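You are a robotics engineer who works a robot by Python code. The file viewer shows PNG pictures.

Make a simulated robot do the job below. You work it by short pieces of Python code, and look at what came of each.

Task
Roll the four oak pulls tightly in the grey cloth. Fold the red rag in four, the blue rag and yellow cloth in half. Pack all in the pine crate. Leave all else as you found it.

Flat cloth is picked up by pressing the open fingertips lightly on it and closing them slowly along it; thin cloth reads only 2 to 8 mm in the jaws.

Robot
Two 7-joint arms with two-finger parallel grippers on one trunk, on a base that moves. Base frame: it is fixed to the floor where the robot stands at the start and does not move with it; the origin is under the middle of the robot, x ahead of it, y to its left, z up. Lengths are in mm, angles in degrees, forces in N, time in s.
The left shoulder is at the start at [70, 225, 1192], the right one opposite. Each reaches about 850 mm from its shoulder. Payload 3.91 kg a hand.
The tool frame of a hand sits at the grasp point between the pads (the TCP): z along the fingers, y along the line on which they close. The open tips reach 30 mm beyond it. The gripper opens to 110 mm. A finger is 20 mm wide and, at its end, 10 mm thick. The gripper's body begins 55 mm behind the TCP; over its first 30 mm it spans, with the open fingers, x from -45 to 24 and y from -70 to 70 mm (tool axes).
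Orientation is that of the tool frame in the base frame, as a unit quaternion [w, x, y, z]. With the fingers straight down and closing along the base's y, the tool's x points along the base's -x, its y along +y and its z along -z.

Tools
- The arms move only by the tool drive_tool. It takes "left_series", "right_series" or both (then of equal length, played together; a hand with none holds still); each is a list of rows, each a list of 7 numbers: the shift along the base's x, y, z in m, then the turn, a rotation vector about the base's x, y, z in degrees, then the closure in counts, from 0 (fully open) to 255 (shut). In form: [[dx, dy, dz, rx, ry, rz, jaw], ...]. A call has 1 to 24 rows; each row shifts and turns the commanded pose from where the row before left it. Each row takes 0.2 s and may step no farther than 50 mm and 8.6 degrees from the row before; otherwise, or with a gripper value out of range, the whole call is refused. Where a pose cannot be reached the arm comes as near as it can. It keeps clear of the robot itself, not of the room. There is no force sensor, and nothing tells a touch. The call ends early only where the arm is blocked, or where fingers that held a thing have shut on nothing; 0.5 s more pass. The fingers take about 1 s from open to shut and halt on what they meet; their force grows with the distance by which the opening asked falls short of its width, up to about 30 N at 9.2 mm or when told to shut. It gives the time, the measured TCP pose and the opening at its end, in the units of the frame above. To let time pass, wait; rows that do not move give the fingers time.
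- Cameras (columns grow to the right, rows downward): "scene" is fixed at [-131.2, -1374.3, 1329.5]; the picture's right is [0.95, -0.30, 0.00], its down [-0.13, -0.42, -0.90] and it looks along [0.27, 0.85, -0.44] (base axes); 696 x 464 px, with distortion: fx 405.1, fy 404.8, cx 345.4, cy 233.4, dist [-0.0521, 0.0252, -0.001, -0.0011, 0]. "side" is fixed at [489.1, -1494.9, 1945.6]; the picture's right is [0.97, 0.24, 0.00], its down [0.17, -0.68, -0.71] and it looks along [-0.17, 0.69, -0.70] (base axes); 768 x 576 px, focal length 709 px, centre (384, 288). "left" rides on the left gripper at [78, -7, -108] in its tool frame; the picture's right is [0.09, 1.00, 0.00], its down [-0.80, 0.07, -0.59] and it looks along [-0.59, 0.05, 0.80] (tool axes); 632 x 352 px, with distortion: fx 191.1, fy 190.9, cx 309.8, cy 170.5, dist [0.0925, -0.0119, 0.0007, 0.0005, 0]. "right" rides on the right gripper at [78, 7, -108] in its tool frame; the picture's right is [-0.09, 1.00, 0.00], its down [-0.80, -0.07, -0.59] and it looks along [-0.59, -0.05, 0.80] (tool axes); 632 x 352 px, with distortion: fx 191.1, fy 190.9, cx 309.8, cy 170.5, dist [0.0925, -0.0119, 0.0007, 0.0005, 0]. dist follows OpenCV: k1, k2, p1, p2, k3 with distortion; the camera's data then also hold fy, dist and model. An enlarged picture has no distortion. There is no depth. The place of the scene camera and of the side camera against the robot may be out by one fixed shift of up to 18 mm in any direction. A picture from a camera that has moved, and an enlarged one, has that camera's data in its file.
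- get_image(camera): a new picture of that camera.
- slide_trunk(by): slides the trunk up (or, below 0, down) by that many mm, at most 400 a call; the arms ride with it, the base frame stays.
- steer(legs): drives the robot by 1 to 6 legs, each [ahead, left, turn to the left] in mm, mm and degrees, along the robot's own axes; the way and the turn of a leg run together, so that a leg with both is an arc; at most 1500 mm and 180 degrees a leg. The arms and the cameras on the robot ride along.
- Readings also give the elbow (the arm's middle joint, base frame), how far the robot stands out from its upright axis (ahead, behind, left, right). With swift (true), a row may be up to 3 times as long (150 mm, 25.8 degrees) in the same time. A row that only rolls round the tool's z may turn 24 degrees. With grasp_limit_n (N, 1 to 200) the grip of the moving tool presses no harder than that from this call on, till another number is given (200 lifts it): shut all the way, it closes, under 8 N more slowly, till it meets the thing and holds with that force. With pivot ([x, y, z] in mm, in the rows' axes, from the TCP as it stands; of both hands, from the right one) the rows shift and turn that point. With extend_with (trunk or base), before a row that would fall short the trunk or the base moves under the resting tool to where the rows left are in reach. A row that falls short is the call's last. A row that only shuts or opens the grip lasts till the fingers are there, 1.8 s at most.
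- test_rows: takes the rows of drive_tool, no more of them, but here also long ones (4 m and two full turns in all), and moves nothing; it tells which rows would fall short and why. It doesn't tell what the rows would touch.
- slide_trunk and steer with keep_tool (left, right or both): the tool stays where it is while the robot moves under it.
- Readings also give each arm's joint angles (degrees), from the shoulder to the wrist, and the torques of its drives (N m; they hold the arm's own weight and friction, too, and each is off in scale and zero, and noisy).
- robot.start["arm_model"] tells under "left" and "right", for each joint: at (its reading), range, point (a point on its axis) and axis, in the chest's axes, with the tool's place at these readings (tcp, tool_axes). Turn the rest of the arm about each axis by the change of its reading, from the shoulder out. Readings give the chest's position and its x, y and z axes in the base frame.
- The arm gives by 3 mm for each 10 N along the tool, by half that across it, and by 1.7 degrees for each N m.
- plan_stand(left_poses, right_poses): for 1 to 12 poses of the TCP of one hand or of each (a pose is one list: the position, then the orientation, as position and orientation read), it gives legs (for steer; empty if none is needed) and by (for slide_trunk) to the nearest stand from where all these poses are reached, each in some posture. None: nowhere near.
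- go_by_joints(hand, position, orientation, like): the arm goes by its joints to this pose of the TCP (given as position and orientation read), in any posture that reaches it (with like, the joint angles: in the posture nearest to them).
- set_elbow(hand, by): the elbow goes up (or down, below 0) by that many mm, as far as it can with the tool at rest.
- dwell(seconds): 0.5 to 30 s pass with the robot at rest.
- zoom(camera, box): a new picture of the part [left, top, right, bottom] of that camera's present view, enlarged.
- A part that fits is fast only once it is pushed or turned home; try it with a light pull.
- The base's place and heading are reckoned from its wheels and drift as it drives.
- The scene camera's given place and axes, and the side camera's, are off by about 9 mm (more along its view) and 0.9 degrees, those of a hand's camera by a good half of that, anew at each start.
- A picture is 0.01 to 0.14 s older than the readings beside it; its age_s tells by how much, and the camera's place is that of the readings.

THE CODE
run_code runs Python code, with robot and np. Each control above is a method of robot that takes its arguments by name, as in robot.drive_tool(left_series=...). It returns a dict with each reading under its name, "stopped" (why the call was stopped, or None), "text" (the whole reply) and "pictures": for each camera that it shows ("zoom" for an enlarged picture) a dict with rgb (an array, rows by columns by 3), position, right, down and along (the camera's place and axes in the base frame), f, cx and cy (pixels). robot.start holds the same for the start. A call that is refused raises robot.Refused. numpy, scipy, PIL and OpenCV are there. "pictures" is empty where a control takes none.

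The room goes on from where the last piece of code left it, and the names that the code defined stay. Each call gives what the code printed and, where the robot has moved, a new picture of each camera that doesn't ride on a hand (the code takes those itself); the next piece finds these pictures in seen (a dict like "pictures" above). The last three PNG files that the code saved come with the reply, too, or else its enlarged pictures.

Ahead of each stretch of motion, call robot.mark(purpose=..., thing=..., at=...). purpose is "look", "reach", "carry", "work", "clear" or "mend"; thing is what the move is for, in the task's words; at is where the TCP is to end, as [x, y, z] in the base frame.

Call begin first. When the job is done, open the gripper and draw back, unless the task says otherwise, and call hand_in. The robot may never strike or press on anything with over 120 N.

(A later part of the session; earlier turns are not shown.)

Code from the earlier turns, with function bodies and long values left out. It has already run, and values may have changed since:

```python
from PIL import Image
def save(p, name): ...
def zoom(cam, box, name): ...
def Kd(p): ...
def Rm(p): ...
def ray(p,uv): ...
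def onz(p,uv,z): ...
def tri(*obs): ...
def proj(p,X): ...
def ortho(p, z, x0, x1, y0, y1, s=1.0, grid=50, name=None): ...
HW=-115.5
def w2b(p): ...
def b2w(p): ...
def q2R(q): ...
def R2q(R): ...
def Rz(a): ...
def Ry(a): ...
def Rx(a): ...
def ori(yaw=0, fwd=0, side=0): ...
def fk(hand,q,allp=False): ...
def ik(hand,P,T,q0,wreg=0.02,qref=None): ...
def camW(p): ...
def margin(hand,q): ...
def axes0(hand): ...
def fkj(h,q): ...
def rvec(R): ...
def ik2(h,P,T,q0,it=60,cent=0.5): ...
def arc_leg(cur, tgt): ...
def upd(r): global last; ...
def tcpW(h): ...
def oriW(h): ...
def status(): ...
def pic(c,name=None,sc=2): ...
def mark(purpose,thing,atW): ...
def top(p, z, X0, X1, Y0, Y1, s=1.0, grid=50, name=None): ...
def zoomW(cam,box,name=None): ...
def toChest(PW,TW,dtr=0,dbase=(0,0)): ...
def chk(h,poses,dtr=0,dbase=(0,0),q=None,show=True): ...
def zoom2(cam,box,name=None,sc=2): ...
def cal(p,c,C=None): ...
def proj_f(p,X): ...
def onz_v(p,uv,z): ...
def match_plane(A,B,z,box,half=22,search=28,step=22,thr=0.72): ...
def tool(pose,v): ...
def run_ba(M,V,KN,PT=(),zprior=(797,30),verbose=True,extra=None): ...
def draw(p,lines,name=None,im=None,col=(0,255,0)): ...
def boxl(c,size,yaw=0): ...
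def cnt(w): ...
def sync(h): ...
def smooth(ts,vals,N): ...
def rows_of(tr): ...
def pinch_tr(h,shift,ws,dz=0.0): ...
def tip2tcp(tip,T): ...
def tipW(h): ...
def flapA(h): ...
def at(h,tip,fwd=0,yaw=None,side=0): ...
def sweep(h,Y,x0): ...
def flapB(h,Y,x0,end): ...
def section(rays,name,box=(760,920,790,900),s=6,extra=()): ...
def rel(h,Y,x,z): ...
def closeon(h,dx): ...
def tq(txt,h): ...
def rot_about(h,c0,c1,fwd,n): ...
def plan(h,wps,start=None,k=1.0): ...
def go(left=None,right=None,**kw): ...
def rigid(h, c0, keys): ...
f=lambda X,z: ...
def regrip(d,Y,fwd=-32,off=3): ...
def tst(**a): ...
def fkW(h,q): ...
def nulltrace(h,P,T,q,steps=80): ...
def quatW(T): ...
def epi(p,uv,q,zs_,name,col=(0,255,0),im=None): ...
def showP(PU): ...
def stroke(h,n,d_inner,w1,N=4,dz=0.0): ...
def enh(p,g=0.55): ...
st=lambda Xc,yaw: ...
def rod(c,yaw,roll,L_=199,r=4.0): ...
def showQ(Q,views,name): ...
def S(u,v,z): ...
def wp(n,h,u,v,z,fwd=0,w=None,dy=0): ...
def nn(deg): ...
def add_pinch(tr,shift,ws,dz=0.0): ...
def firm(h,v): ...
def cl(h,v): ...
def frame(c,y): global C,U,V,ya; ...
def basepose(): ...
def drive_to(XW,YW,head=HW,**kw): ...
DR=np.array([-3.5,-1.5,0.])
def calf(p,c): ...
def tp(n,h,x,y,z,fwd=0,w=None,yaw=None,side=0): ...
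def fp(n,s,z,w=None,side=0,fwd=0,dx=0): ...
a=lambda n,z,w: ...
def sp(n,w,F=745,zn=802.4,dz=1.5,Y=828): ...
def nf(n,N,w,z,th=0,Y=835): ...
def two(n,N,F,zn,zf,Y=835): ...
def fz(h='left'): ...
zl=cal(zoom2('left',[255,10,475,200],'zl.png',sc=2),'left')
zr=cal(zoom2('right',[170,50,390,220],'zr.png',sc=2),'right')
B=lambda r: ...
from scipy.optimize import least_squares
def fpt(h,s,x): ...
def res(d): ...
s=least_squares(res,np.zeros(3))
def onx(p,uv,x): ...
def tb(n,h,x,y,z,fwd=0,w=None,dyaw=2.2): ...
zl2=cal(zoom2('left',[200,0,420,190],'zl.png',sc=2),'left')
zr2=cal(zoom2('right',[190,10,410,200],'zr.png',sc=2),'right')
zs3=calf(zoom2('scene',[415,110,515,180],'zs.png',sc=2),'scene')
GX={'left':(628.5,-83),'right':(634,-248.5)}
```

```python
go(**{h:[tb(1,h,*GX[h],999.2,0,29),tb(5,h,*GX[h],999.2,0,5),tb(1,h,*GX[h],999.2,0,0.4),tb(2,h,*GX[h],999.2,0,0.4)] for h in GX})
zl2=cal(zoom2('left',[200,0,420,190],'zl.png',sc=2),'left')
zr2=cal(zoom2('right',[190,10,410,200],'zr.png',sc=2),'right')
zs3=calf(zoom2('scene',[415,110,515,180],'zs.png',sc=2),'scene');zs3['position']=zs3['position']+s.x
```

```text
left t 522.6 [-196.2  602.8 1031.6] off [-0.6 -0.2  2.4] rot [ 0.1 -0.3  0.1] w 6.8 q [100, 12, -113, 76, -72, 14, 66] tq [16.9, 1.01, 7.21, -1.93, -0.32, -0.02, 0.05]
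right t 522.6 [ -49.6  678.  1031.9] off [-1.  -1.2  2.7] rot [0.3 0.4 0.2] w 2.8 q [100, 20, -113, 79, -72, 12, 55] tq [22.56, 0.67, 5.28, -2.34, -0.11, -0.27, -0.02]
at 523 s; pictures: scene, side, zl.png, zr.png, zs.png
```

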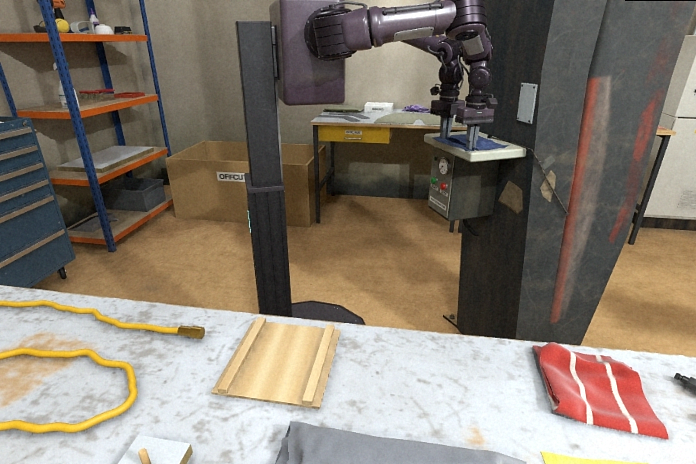

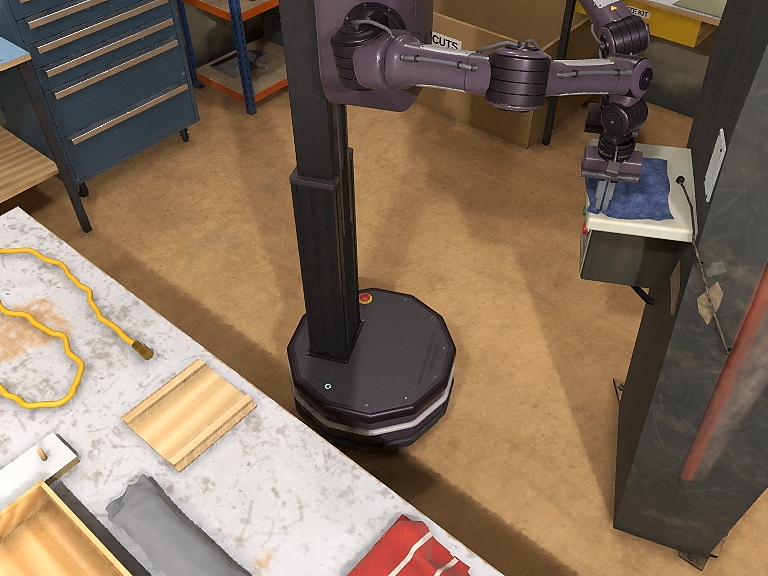

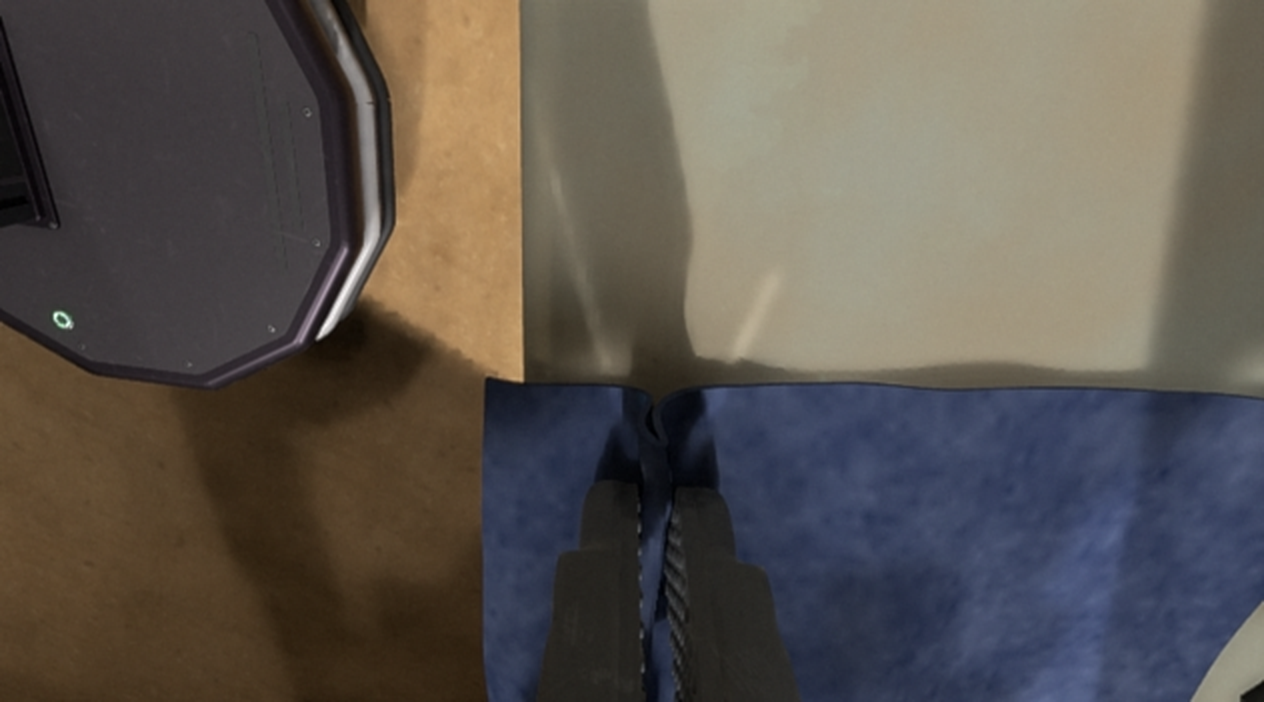

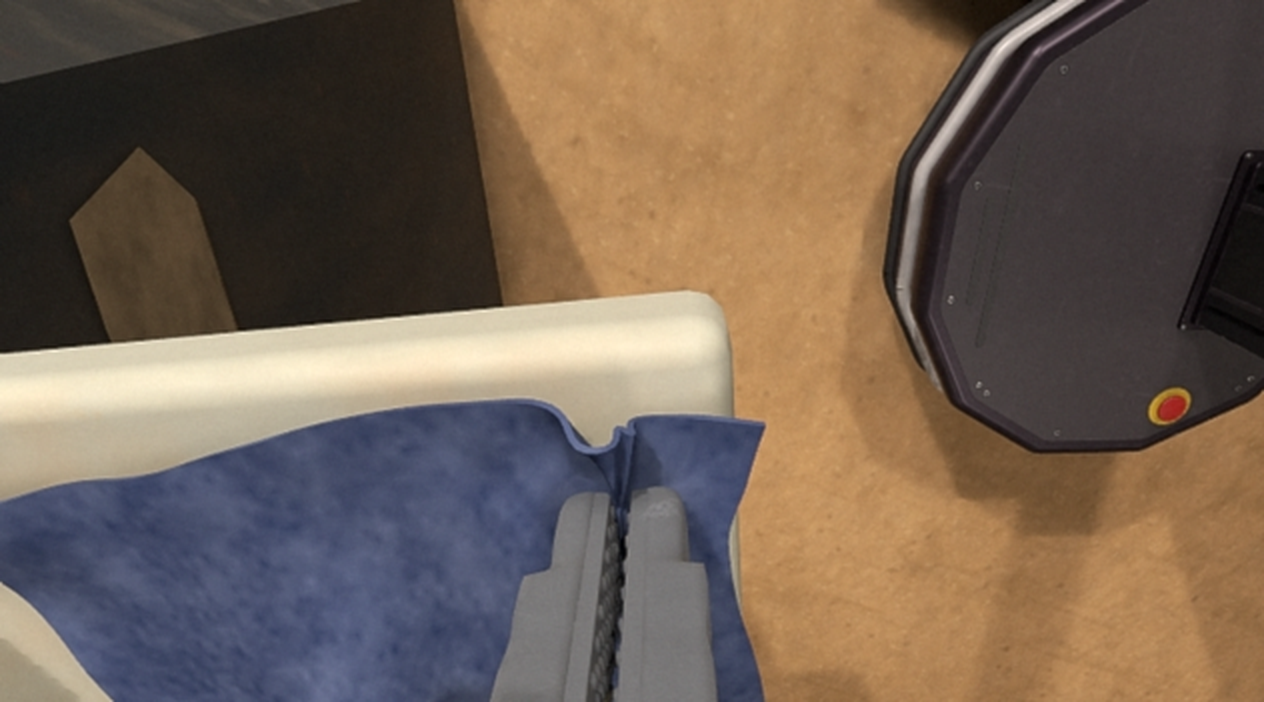

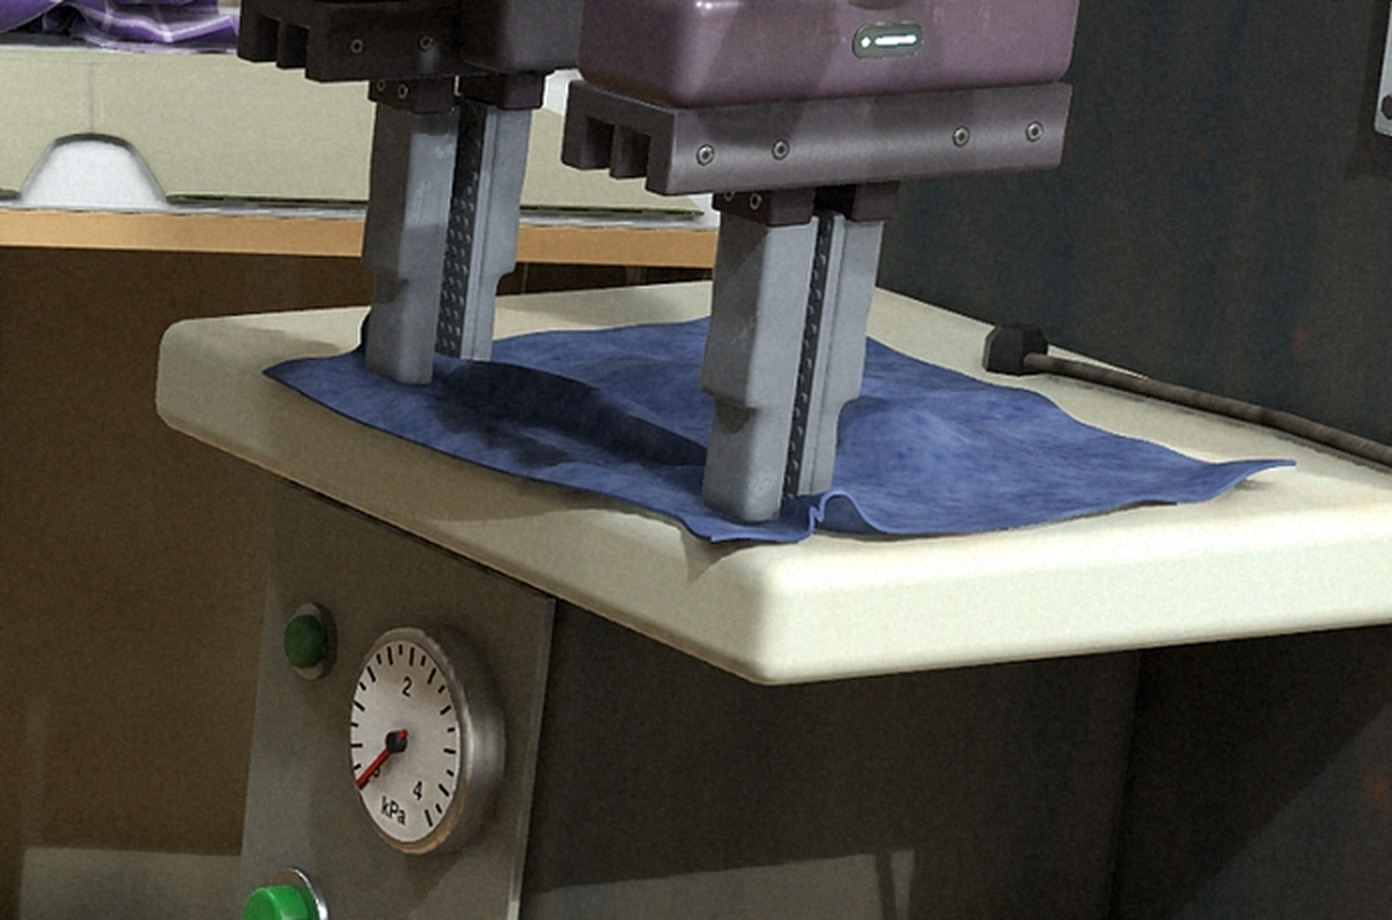

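```python
robot.mark(purpose='carry',thing='blue rag',at=[625,-166,1100])
go(**{h:[tb(2,h,*GX[h],1012,0,0.4),tb(4,h,GX[h][0]-8,GX[h][1],1068,6,0.4)] for h in GX})
zl2=cal(zoom2('left',[200,0,420,190],'zl.png',sc=2),'left')
zr2=cal(zoom2('right',[190,10,410,200],'zr.png',sc=2),'right')
zs3=calf(zoom2('scene',[405,95,525,180],'zs.png',sc=2),'scene');zs3['position']=zs3['position']+s.x
```

```text
left t 524.9 [-191.2  592.2 1098.4] off [-0.4 -0.8  0.6] rot [ 0.  -0.2  0.1] w 6.4 q [110, 16, -113, 88, -72, 14, 74] tq [18.15, 1.49, 8.88, -3.08, -0.03, -0.18, 0.05]
right t 524.9 [ -43.6  667.9 1097.7] off [ 0.2 -1.3 -0.1] rot [-0.1 -0.1  0.1] w 2.8 q [110, 25, -114, 91, -72, 13, 63] tq [23.81, 0.32, 7.14, -4.38, 0.01, -0.09, -0.05]
at 525 s; pictures: scene, side, zl.png, zr.png, zs.png
```

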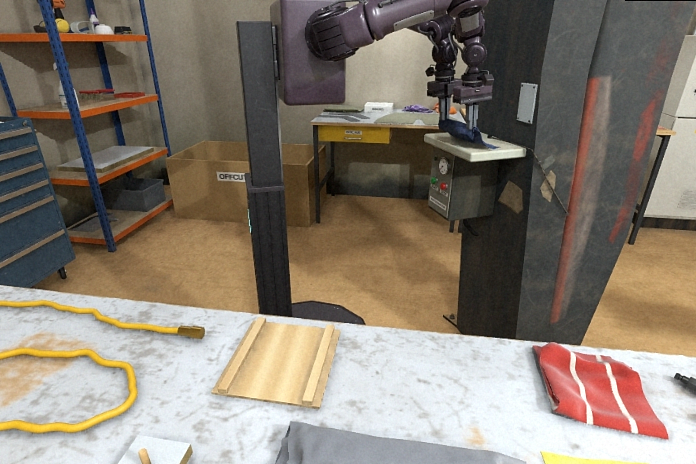

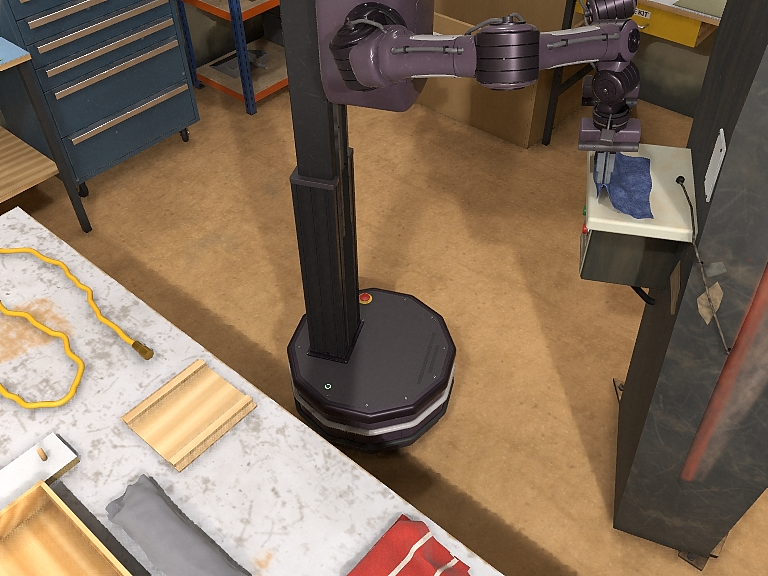

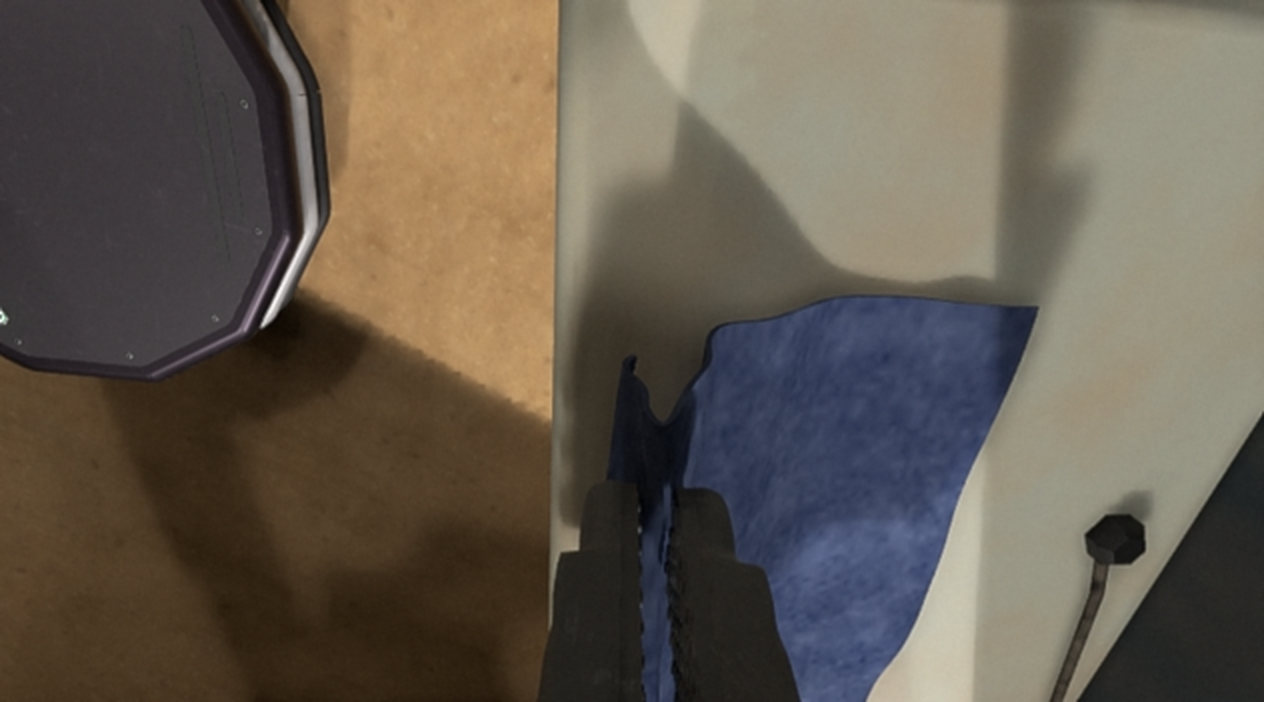

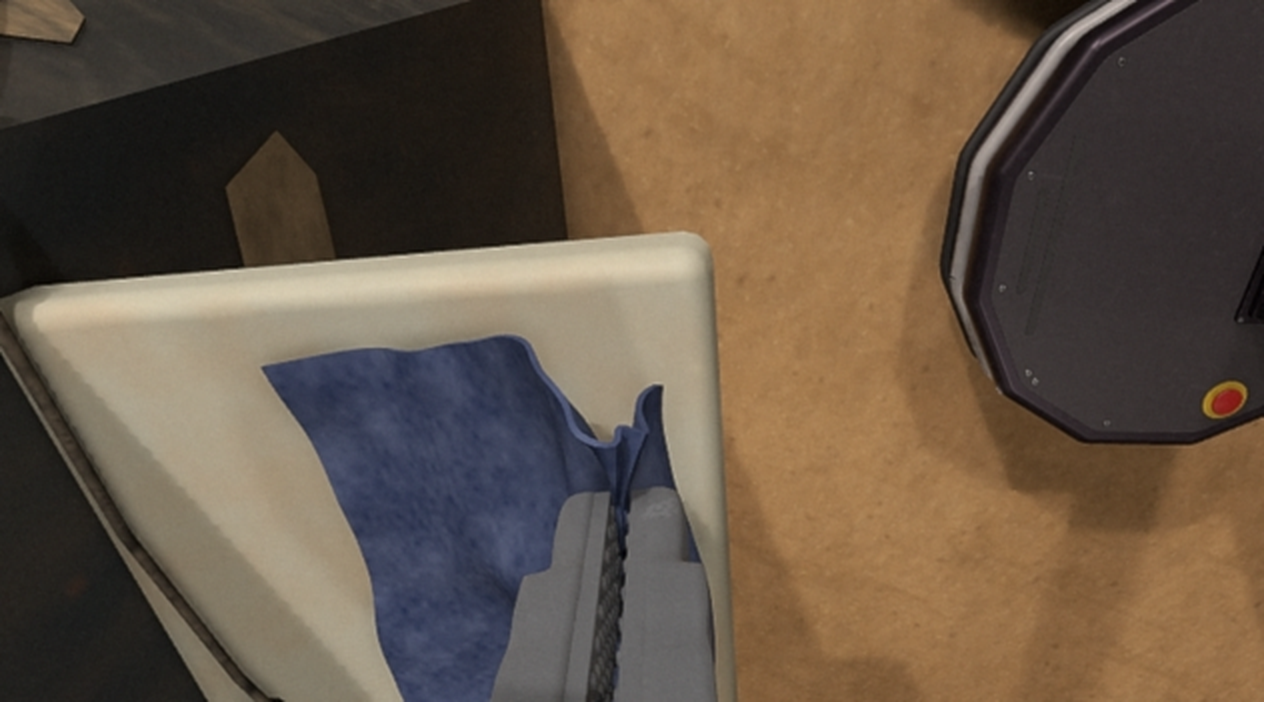

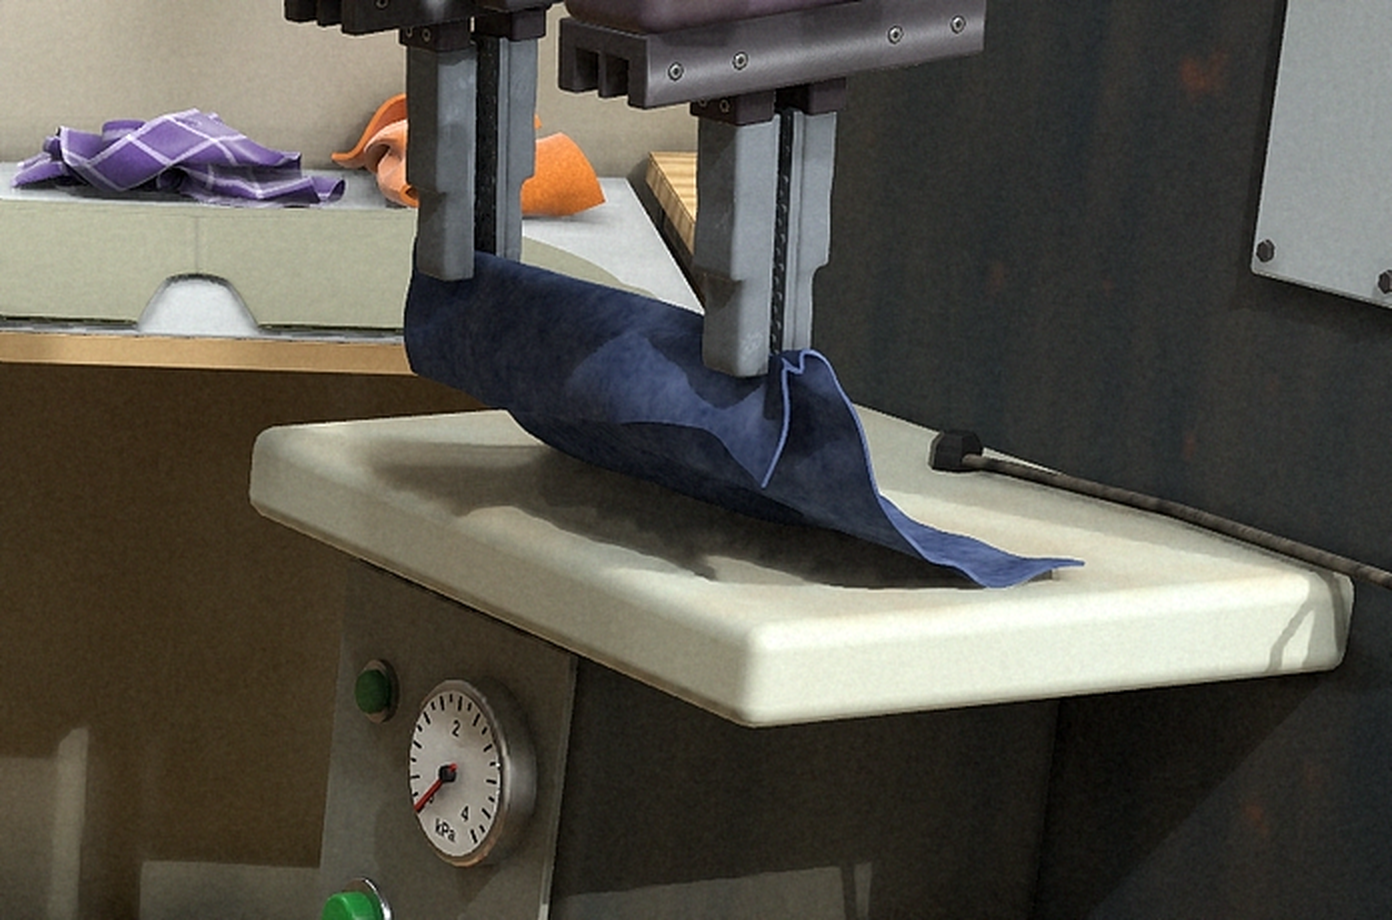

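```python
robot.mark(purpose='carry',thing='blue rag',at=[float(x) for x in w2b([752,555,1150])])
go(left=[tb(4,'left',590,-72,1108,10,0.4,dyaw=1),tb(5,'left',528,-55,1122,15,0.4,dyaw=-0.9)],right=[tb(4,'right',593,-237.5,1108,10,0.4,dyaw=1),tb(5,'right',525.4,-220.5,1122,15,0.4,dyaw=-0.9)])
if min(last['left_gripper_width'],last['right_gripper_width'])>1.5:
    cur=last['robot x, y, heading'];p1=(130,-335,-70);t=w2b([315,555,0]);p2=(t[0],t[1],HW)
    legs=[arc_leg(cur,p1),arc_leg(p1,p2)];print(np.round(legs))
    r=upd(robot.steer(legs=legs));print(r['text'][:200]);sync('left');sync('right');status()
pl=pic('left','l.png');pr=pic('right','r.png');ps=pic('scene','s.png')
```

```text
left t 527.6 [-175.   492.2 1151.5] off [-0.5 -1.   0.5] rot [ 0.  -0.3  0. ] w 6.4 q [126, 29, -113, 122, -70, 9, 91] tq [14.15, 0.06, 8.48, -4.16, -0.27, -0.23, 0.01]
right t 527.6 [ -23.8  561.9 1150.9] off [ 0.1 -0.2 -0.1] rot [-0.1 -0.3  0.2] w 2.8 q [124, 29, -111, 121, -72, 8, 91] tq [18.14, 0.62, 6.44, -4.9, -0.22, -0.27, -0.08]
[[ 163. -151.  -69.]
 [ 181.  251.  -46.]]
clock: 533.9
left_position: [294.7, -941.9, 1151.2]
left_orientation: [0.128, 0.974, -0.183, -0.026]
left_gripper_width: 6.4
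left_joint angles: [125.6, 28.5, -112.7, 121.5, -69.8, 8.8, 90.9]
left_join
t 533.9 stopped None baseW [296.4 555.1] head -111.2 chest z 1334.4
left [ 723.3  671.5 1151.2] z [ 0.259  0.015 -0.966] y [0.963 0.072 0.259] w 6.4 q [125.6, 28.5, -112.7, 121.5, -69.8, 8.8, 90.9]
right [ 734.8  506.3 1150.8] z [ 0.26   0.017 -0.965] y [-0.963 -0.067 -0.26 ] w 3.2 q [124.3, 28.8, -111.2, 121.6, -71.6, 8.0, 91.3]
at 536 s; pictures: scene, side, l.png, r.png, s.png
```

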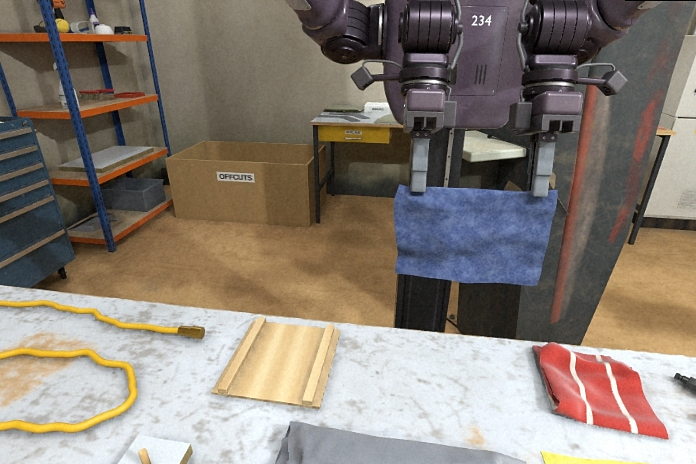

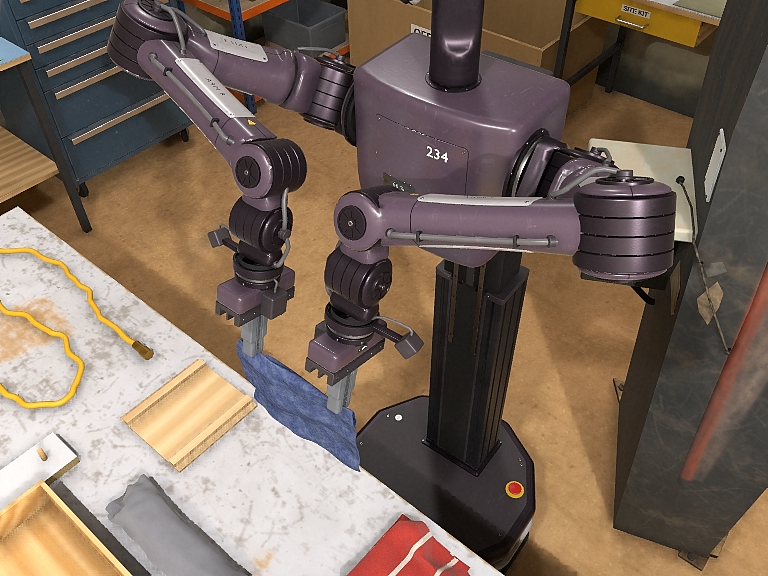

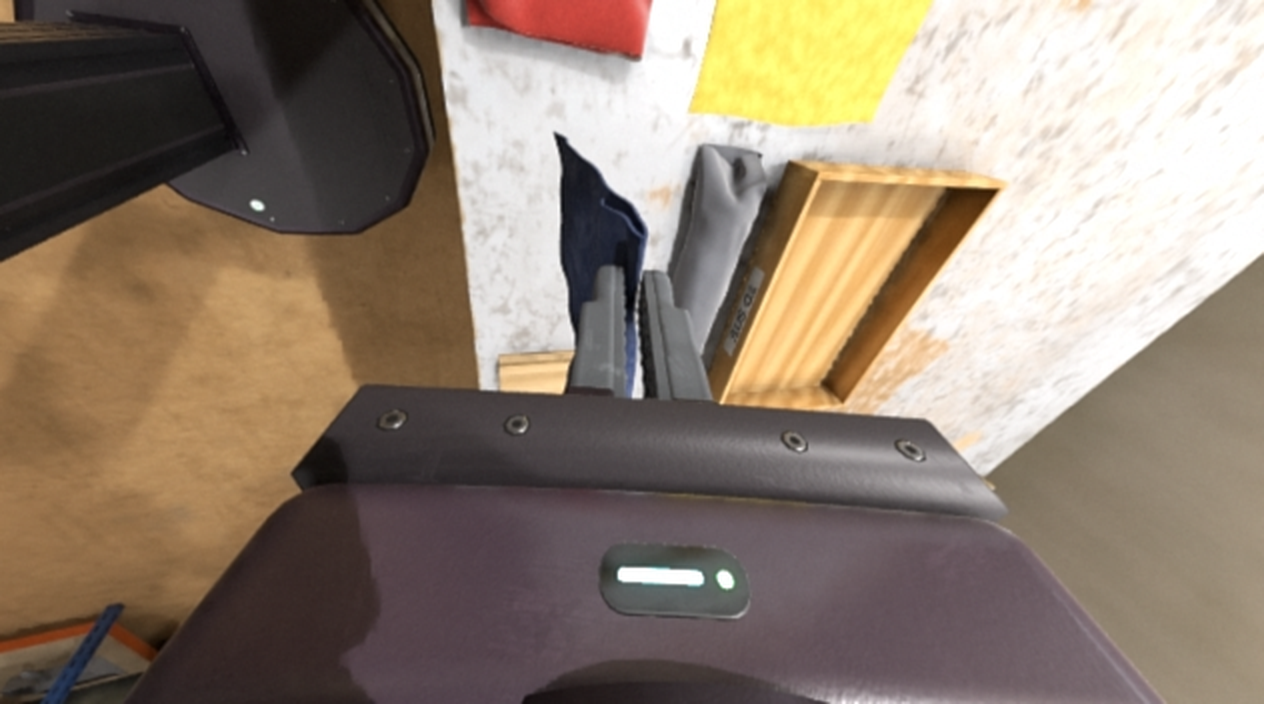

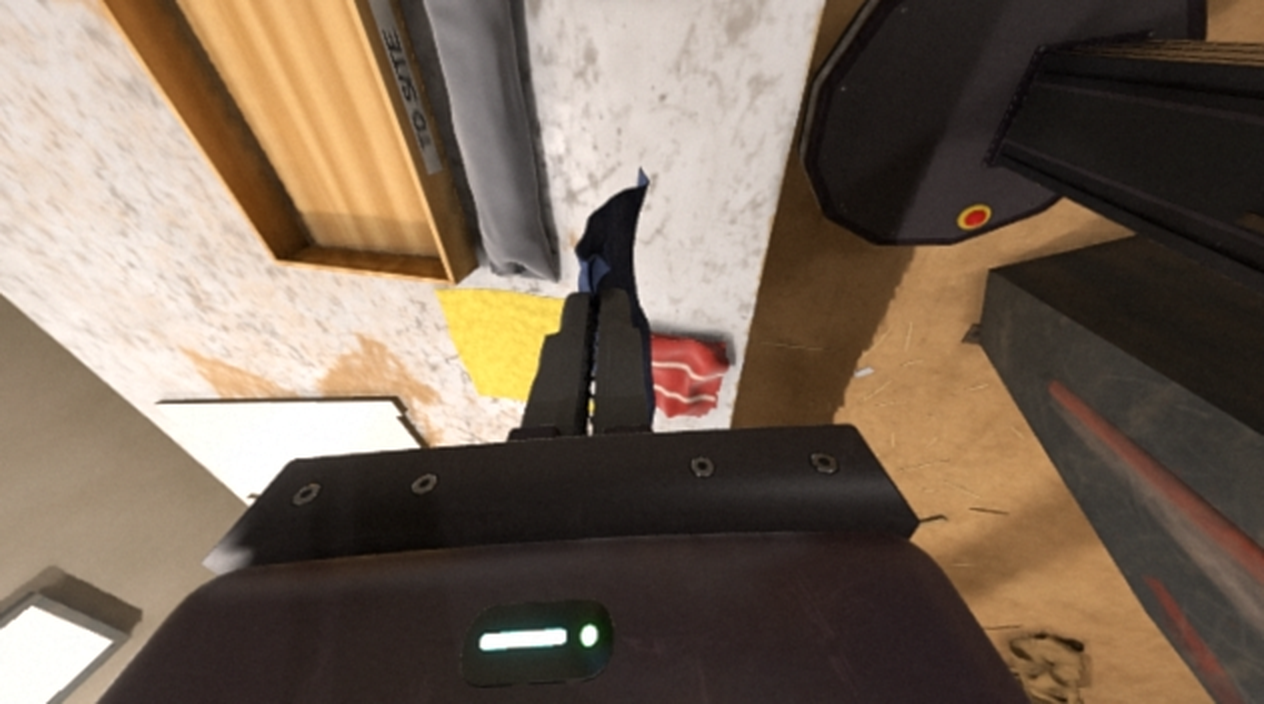

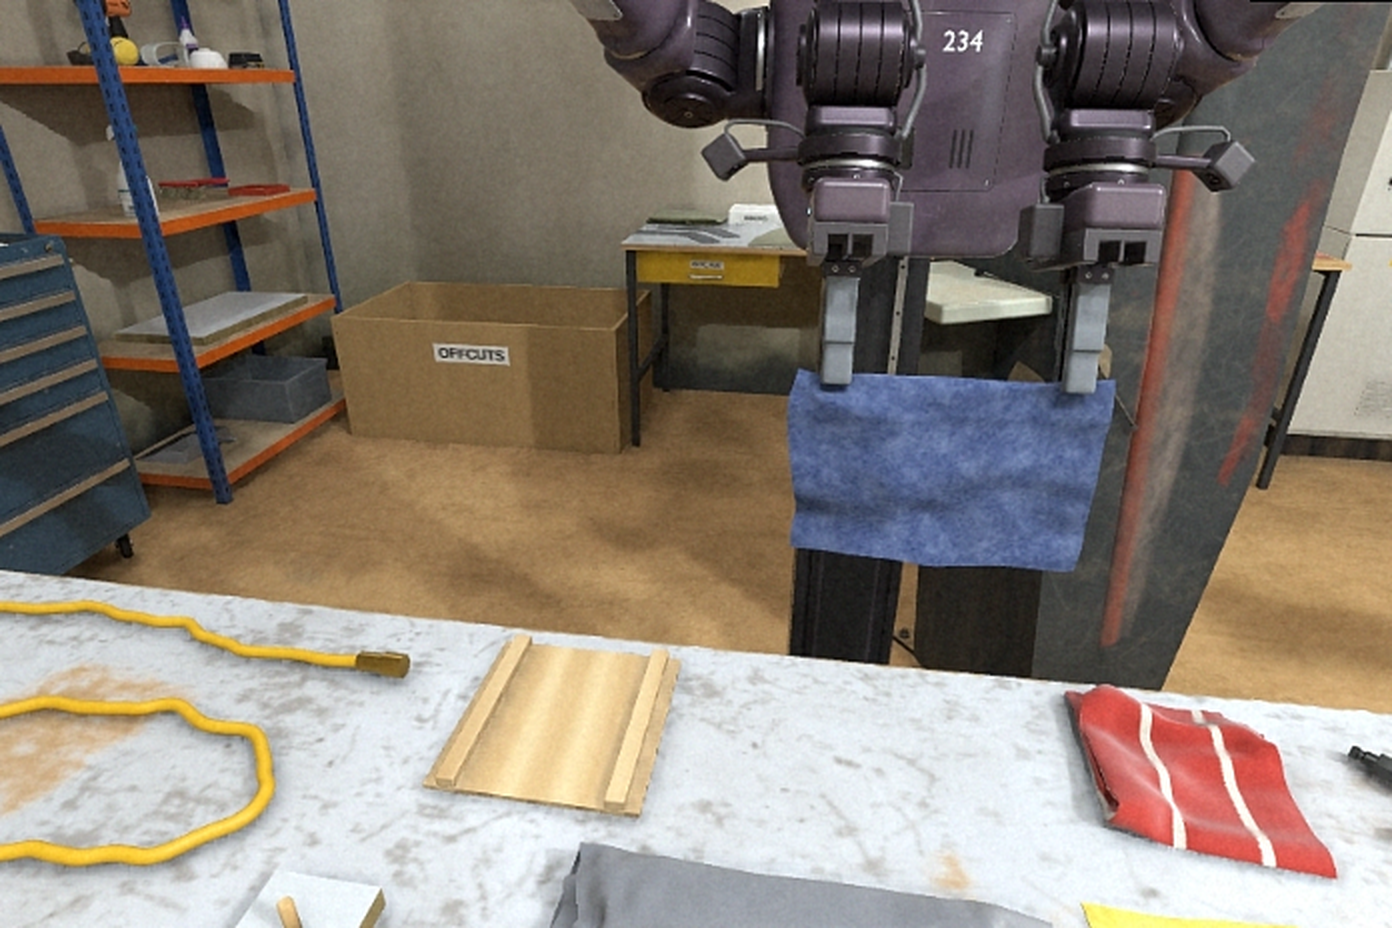

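```python
print(r['text']);print(r['stopped'])
plc=cal(pl,'left');prc=cal(pr,'right')
a=top(plc,801,600,1350,200,1000,s=1.15,grid=50);b=top(prc,801,600,1350,200,1000,s=1.15,grid=50)
Image.fromarray(np.hstack([a,b])).save('t.png')
zs=calf(zoom2('scene',[375,160,585,300],'zs.png',sc=2),'scene')
zd=calf(zoom2('side',[210,310,430,475],'zd.png',sc=2),'side')
```

```text
clock: 533.9
left_position: [294.7, -941.9, 1151.2]
left_orientation: [0.128, 0.974, -0.183, -0.026]
left_gripper_width: 6.4
left_joint angles: [125.6, 28.5, -112.7, 121.5, -69.8, 8.8, 90.9]
left_joint torques: [14.18, 0.9, 8.34, -2.81, -0.39, -0.35, 0.1]
left_elbow: [596.0, -910.0, 1487.0]
right_position: [140.6, -881.2, 1150.8]
right_orientation: [-0.025, 0.185, 0.974, -0.129]
right_gripper_width: 3.2
right_joint angles: [124.3, 28.8, -111.2, 121.6, -71.6, 8.0, 91.3]
right_joint torques: [18.85, 0.5, 6.5, -4.31, -0.55, -0.27, 0.03]
right_elbow: [-63.0, -658.0, 1482.0]
trunk travel left (down, up): [-830.0, 110.0]
robot x, y, heading: [373.4, -506.5, -111.2]
stands out: [480.0, 260.0, 420.0, 420.0]
chest position: [372.6, -512.2, 1334.4]
chest axes: [[-0.3609, -0.9326, -0.0044], [0.9326, -0.3609, -0.0003], [-0.0013, -0.0042, 1.0]]
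None
at 536 s; pictures: t.png, zs.png, zd.png
```

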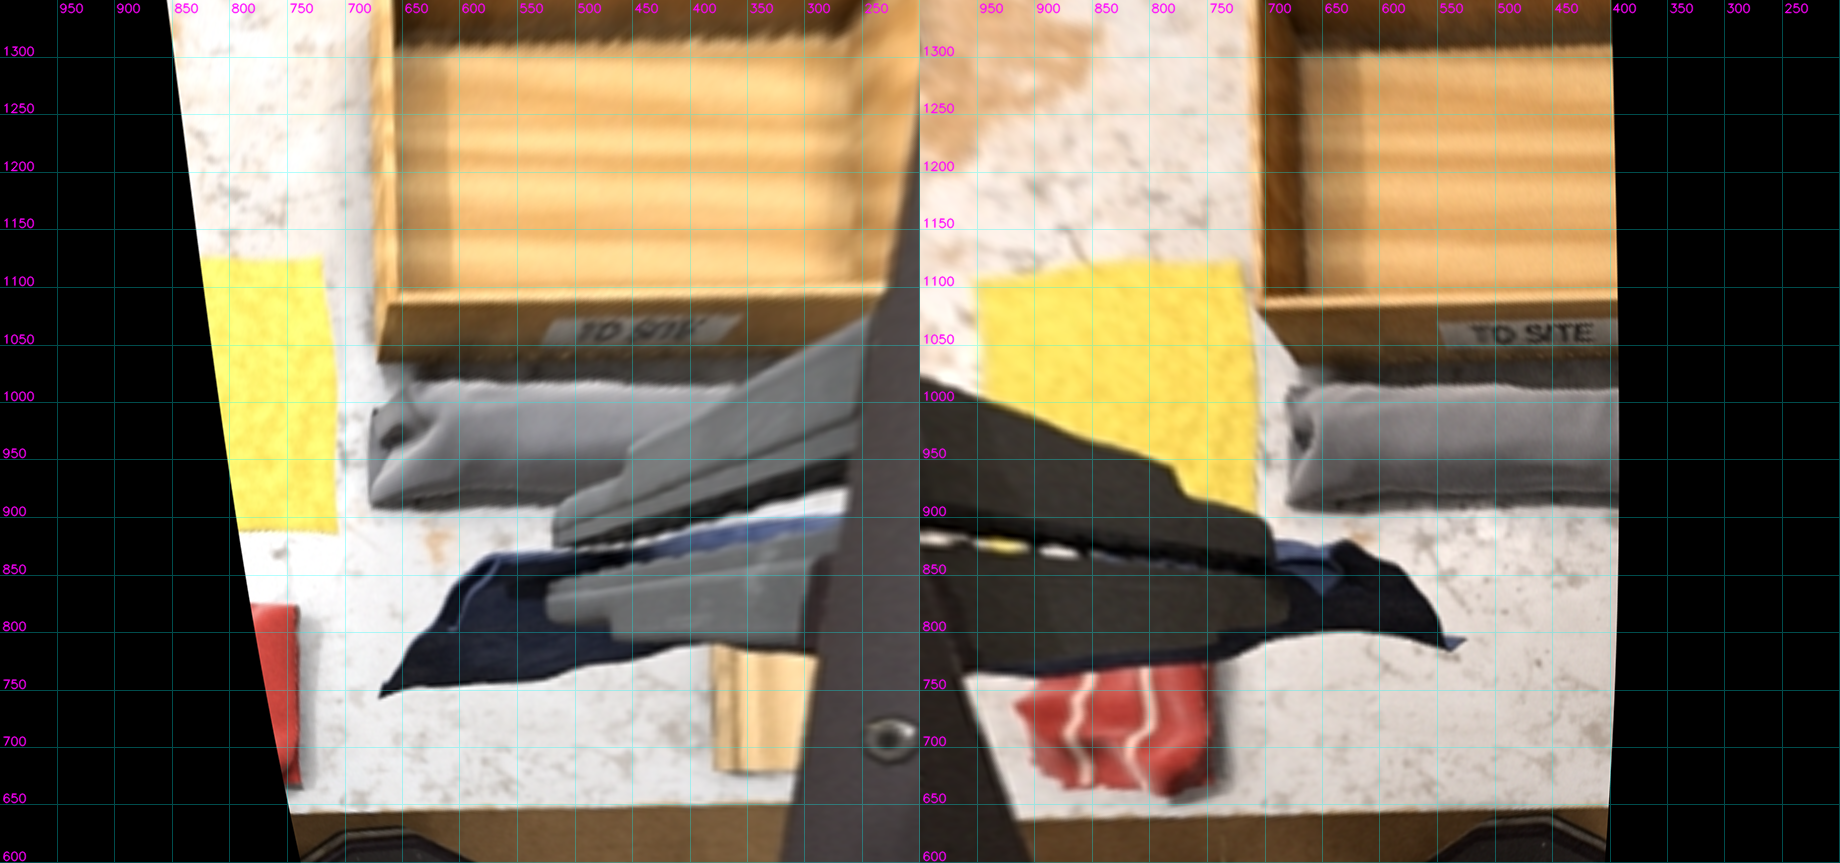

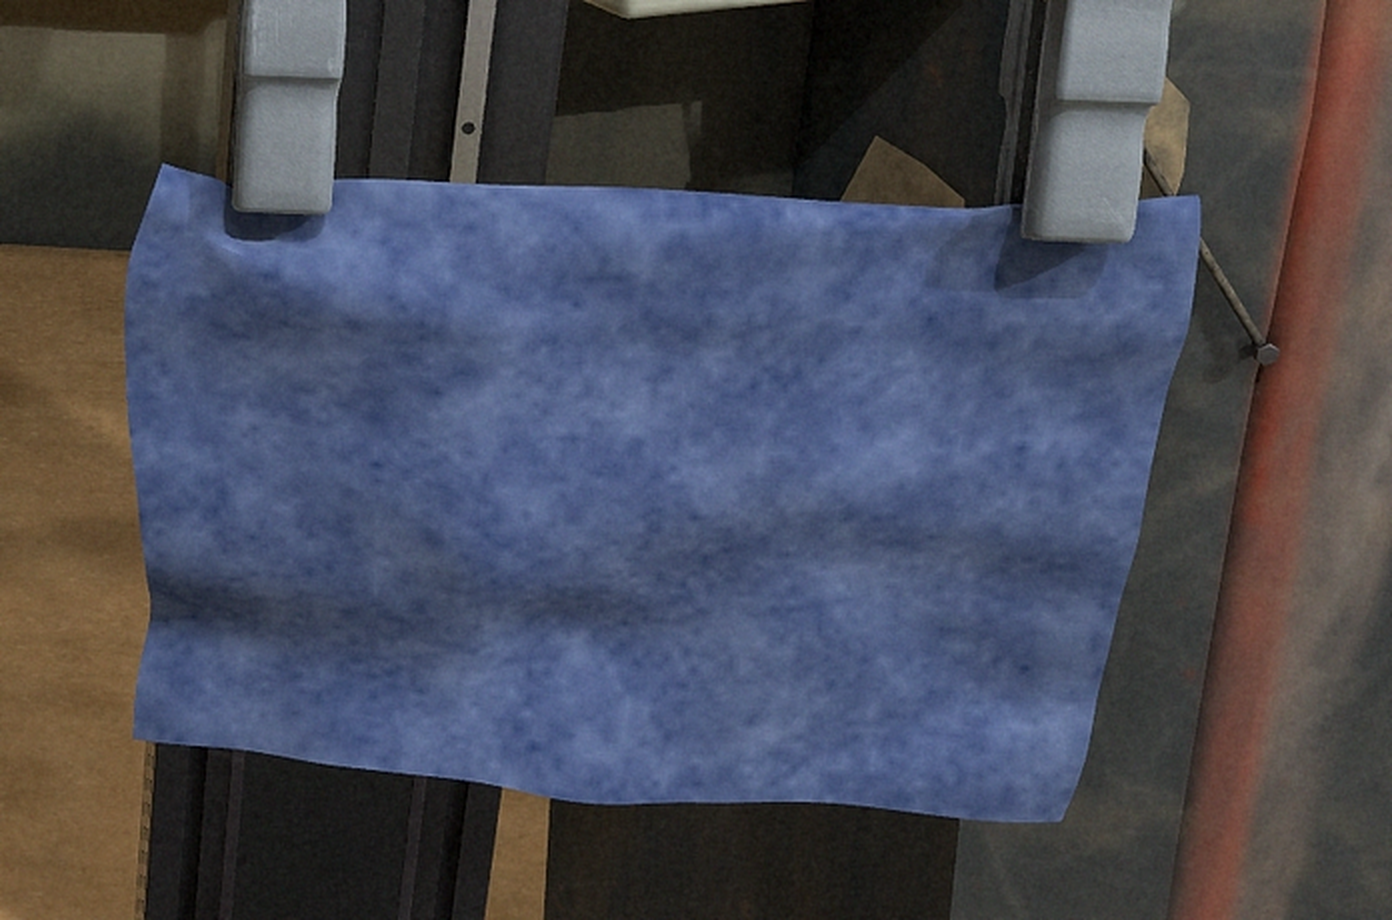

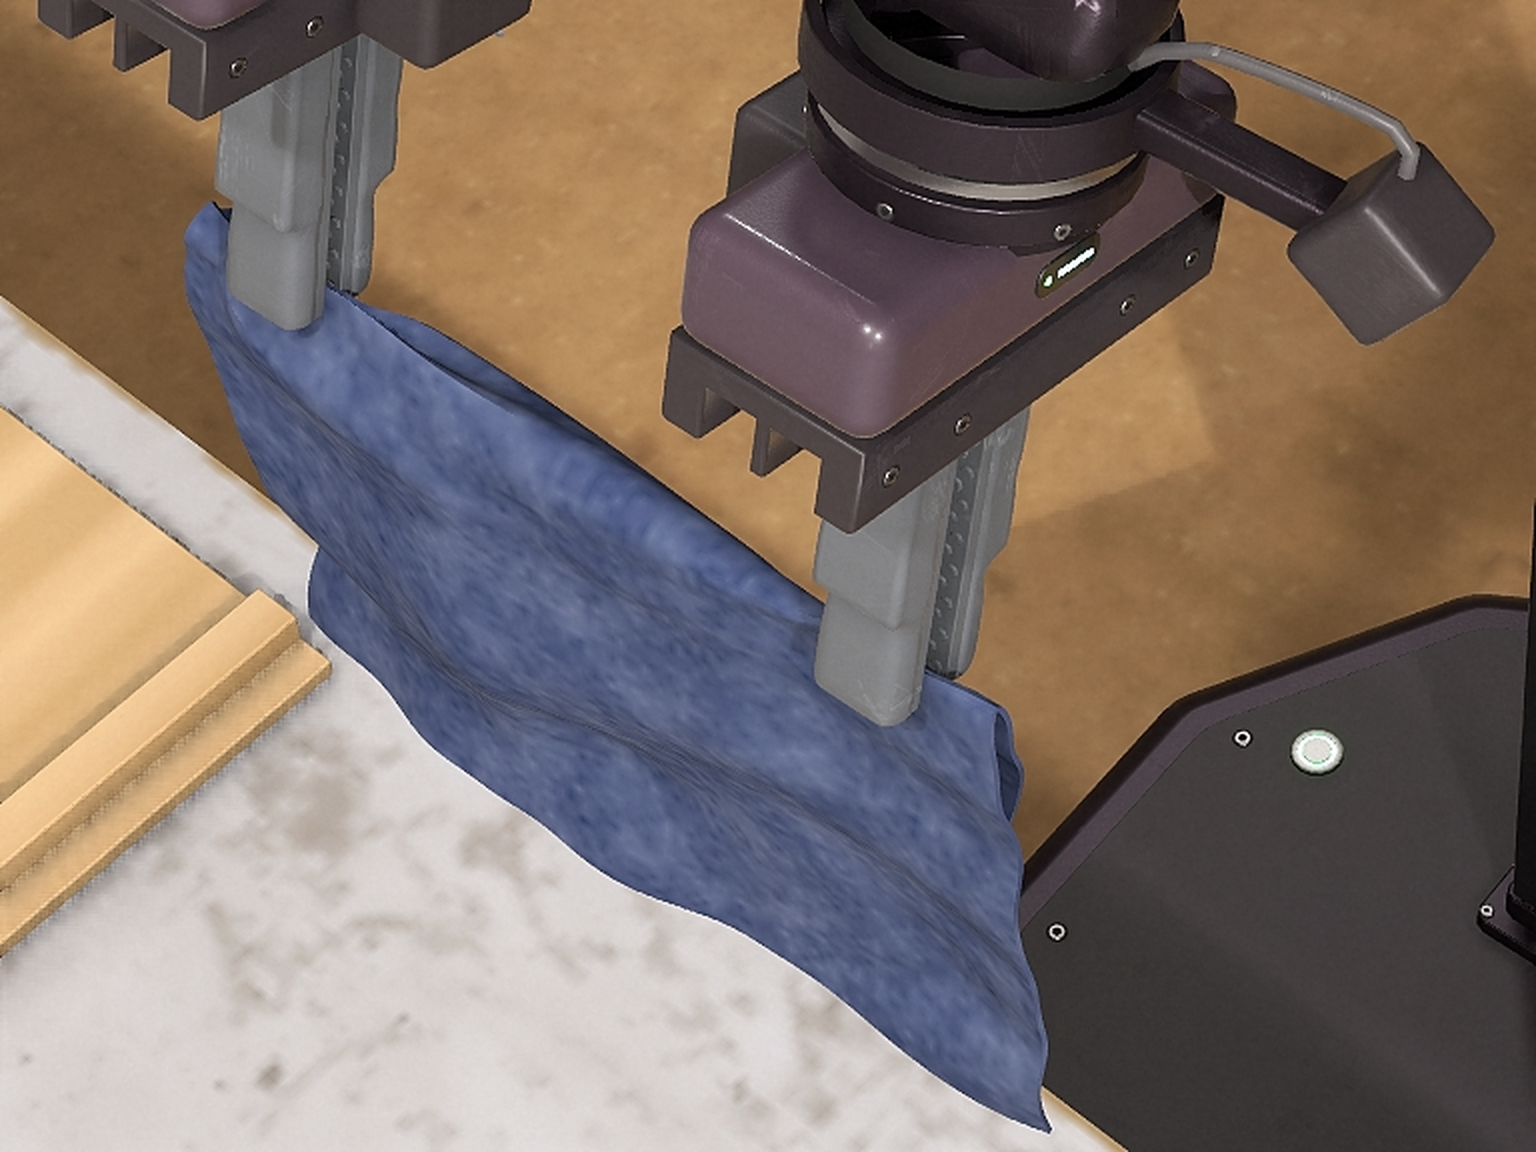

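```python
def fpo(h,x,off):  # far finger outer face, bottom corner
    T=oriW(h);w=last[h+'_gripper_width'];sg=1 if T[0,1]>0 else -1;Y=T[:,0]*(1 if T[1,0]>0 else -1)
    return tipW(h)+T[:,1]*sg*(w/2+off)+Y*x
obs=[(zs,fpo('right',0,9),(281,213)),(zs,fpo('left',0,9),(1078,241)),(zd,fpo('right',0,9),(262,313)),(zd,fpo('left',0,9),(851,705))]
s=least_squares(res,np.zeros(3));print(s.x,np.round(s.fun,1))
DR=DR+s.x;print(DR)
zd2=dict(zd);zd2['position']=zd['position']+s.x;zs2=dict(zs);zs2['position']=zs['position']+s.x
zl=cal(zoom2('left',[230,40,390,190],'zl.png',sc=2),'left');zr=cal(zoom2('right',[230,60,390,190],'zr.png',sc=2),'right')
R_=lambda r:(np.round(r[0],1),np.round(r[1],1))
print('BL',R_(tri((zs2,(1062,820)),(zd2,(1050,1132)))),'BR',R_(tri((zs2,(134,738)),(zd2,(312,615)))))
print('TL',R_(tri((zs2,(1199,197)),(zd2,(1000,706)))),'TR',R_(tri((zs2,(163,164)),(zd2,(213,204)))))
print(tipW('left'),tipW('right'))
```

```text
[6.05724397 3.93032678 1.95558325] [-2.5  0.2  0.1 -1.8 -2.7  1.9  4.   0.4]
[2.55724397 2.43032678 1.95558325]
BL (array([725.3, 702.4, 974.3]), array([0.6, 0.6])) BR (array([741.3, 482.5, 983.5]), array([0.5, 0.5]))
TL (array([ 728.1,  698.7, 1131.8]), array([0.9, 0.9])) TR (array([ 741.9,  481.5, 1130.8]), array([0.3, 0.3]))
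[ 731.03262246  671.94814504 1122.22439391] [ 742.62632206  506.78474754 1121.83578702]
at 536 s; pictures: zl.png, zr.png
```

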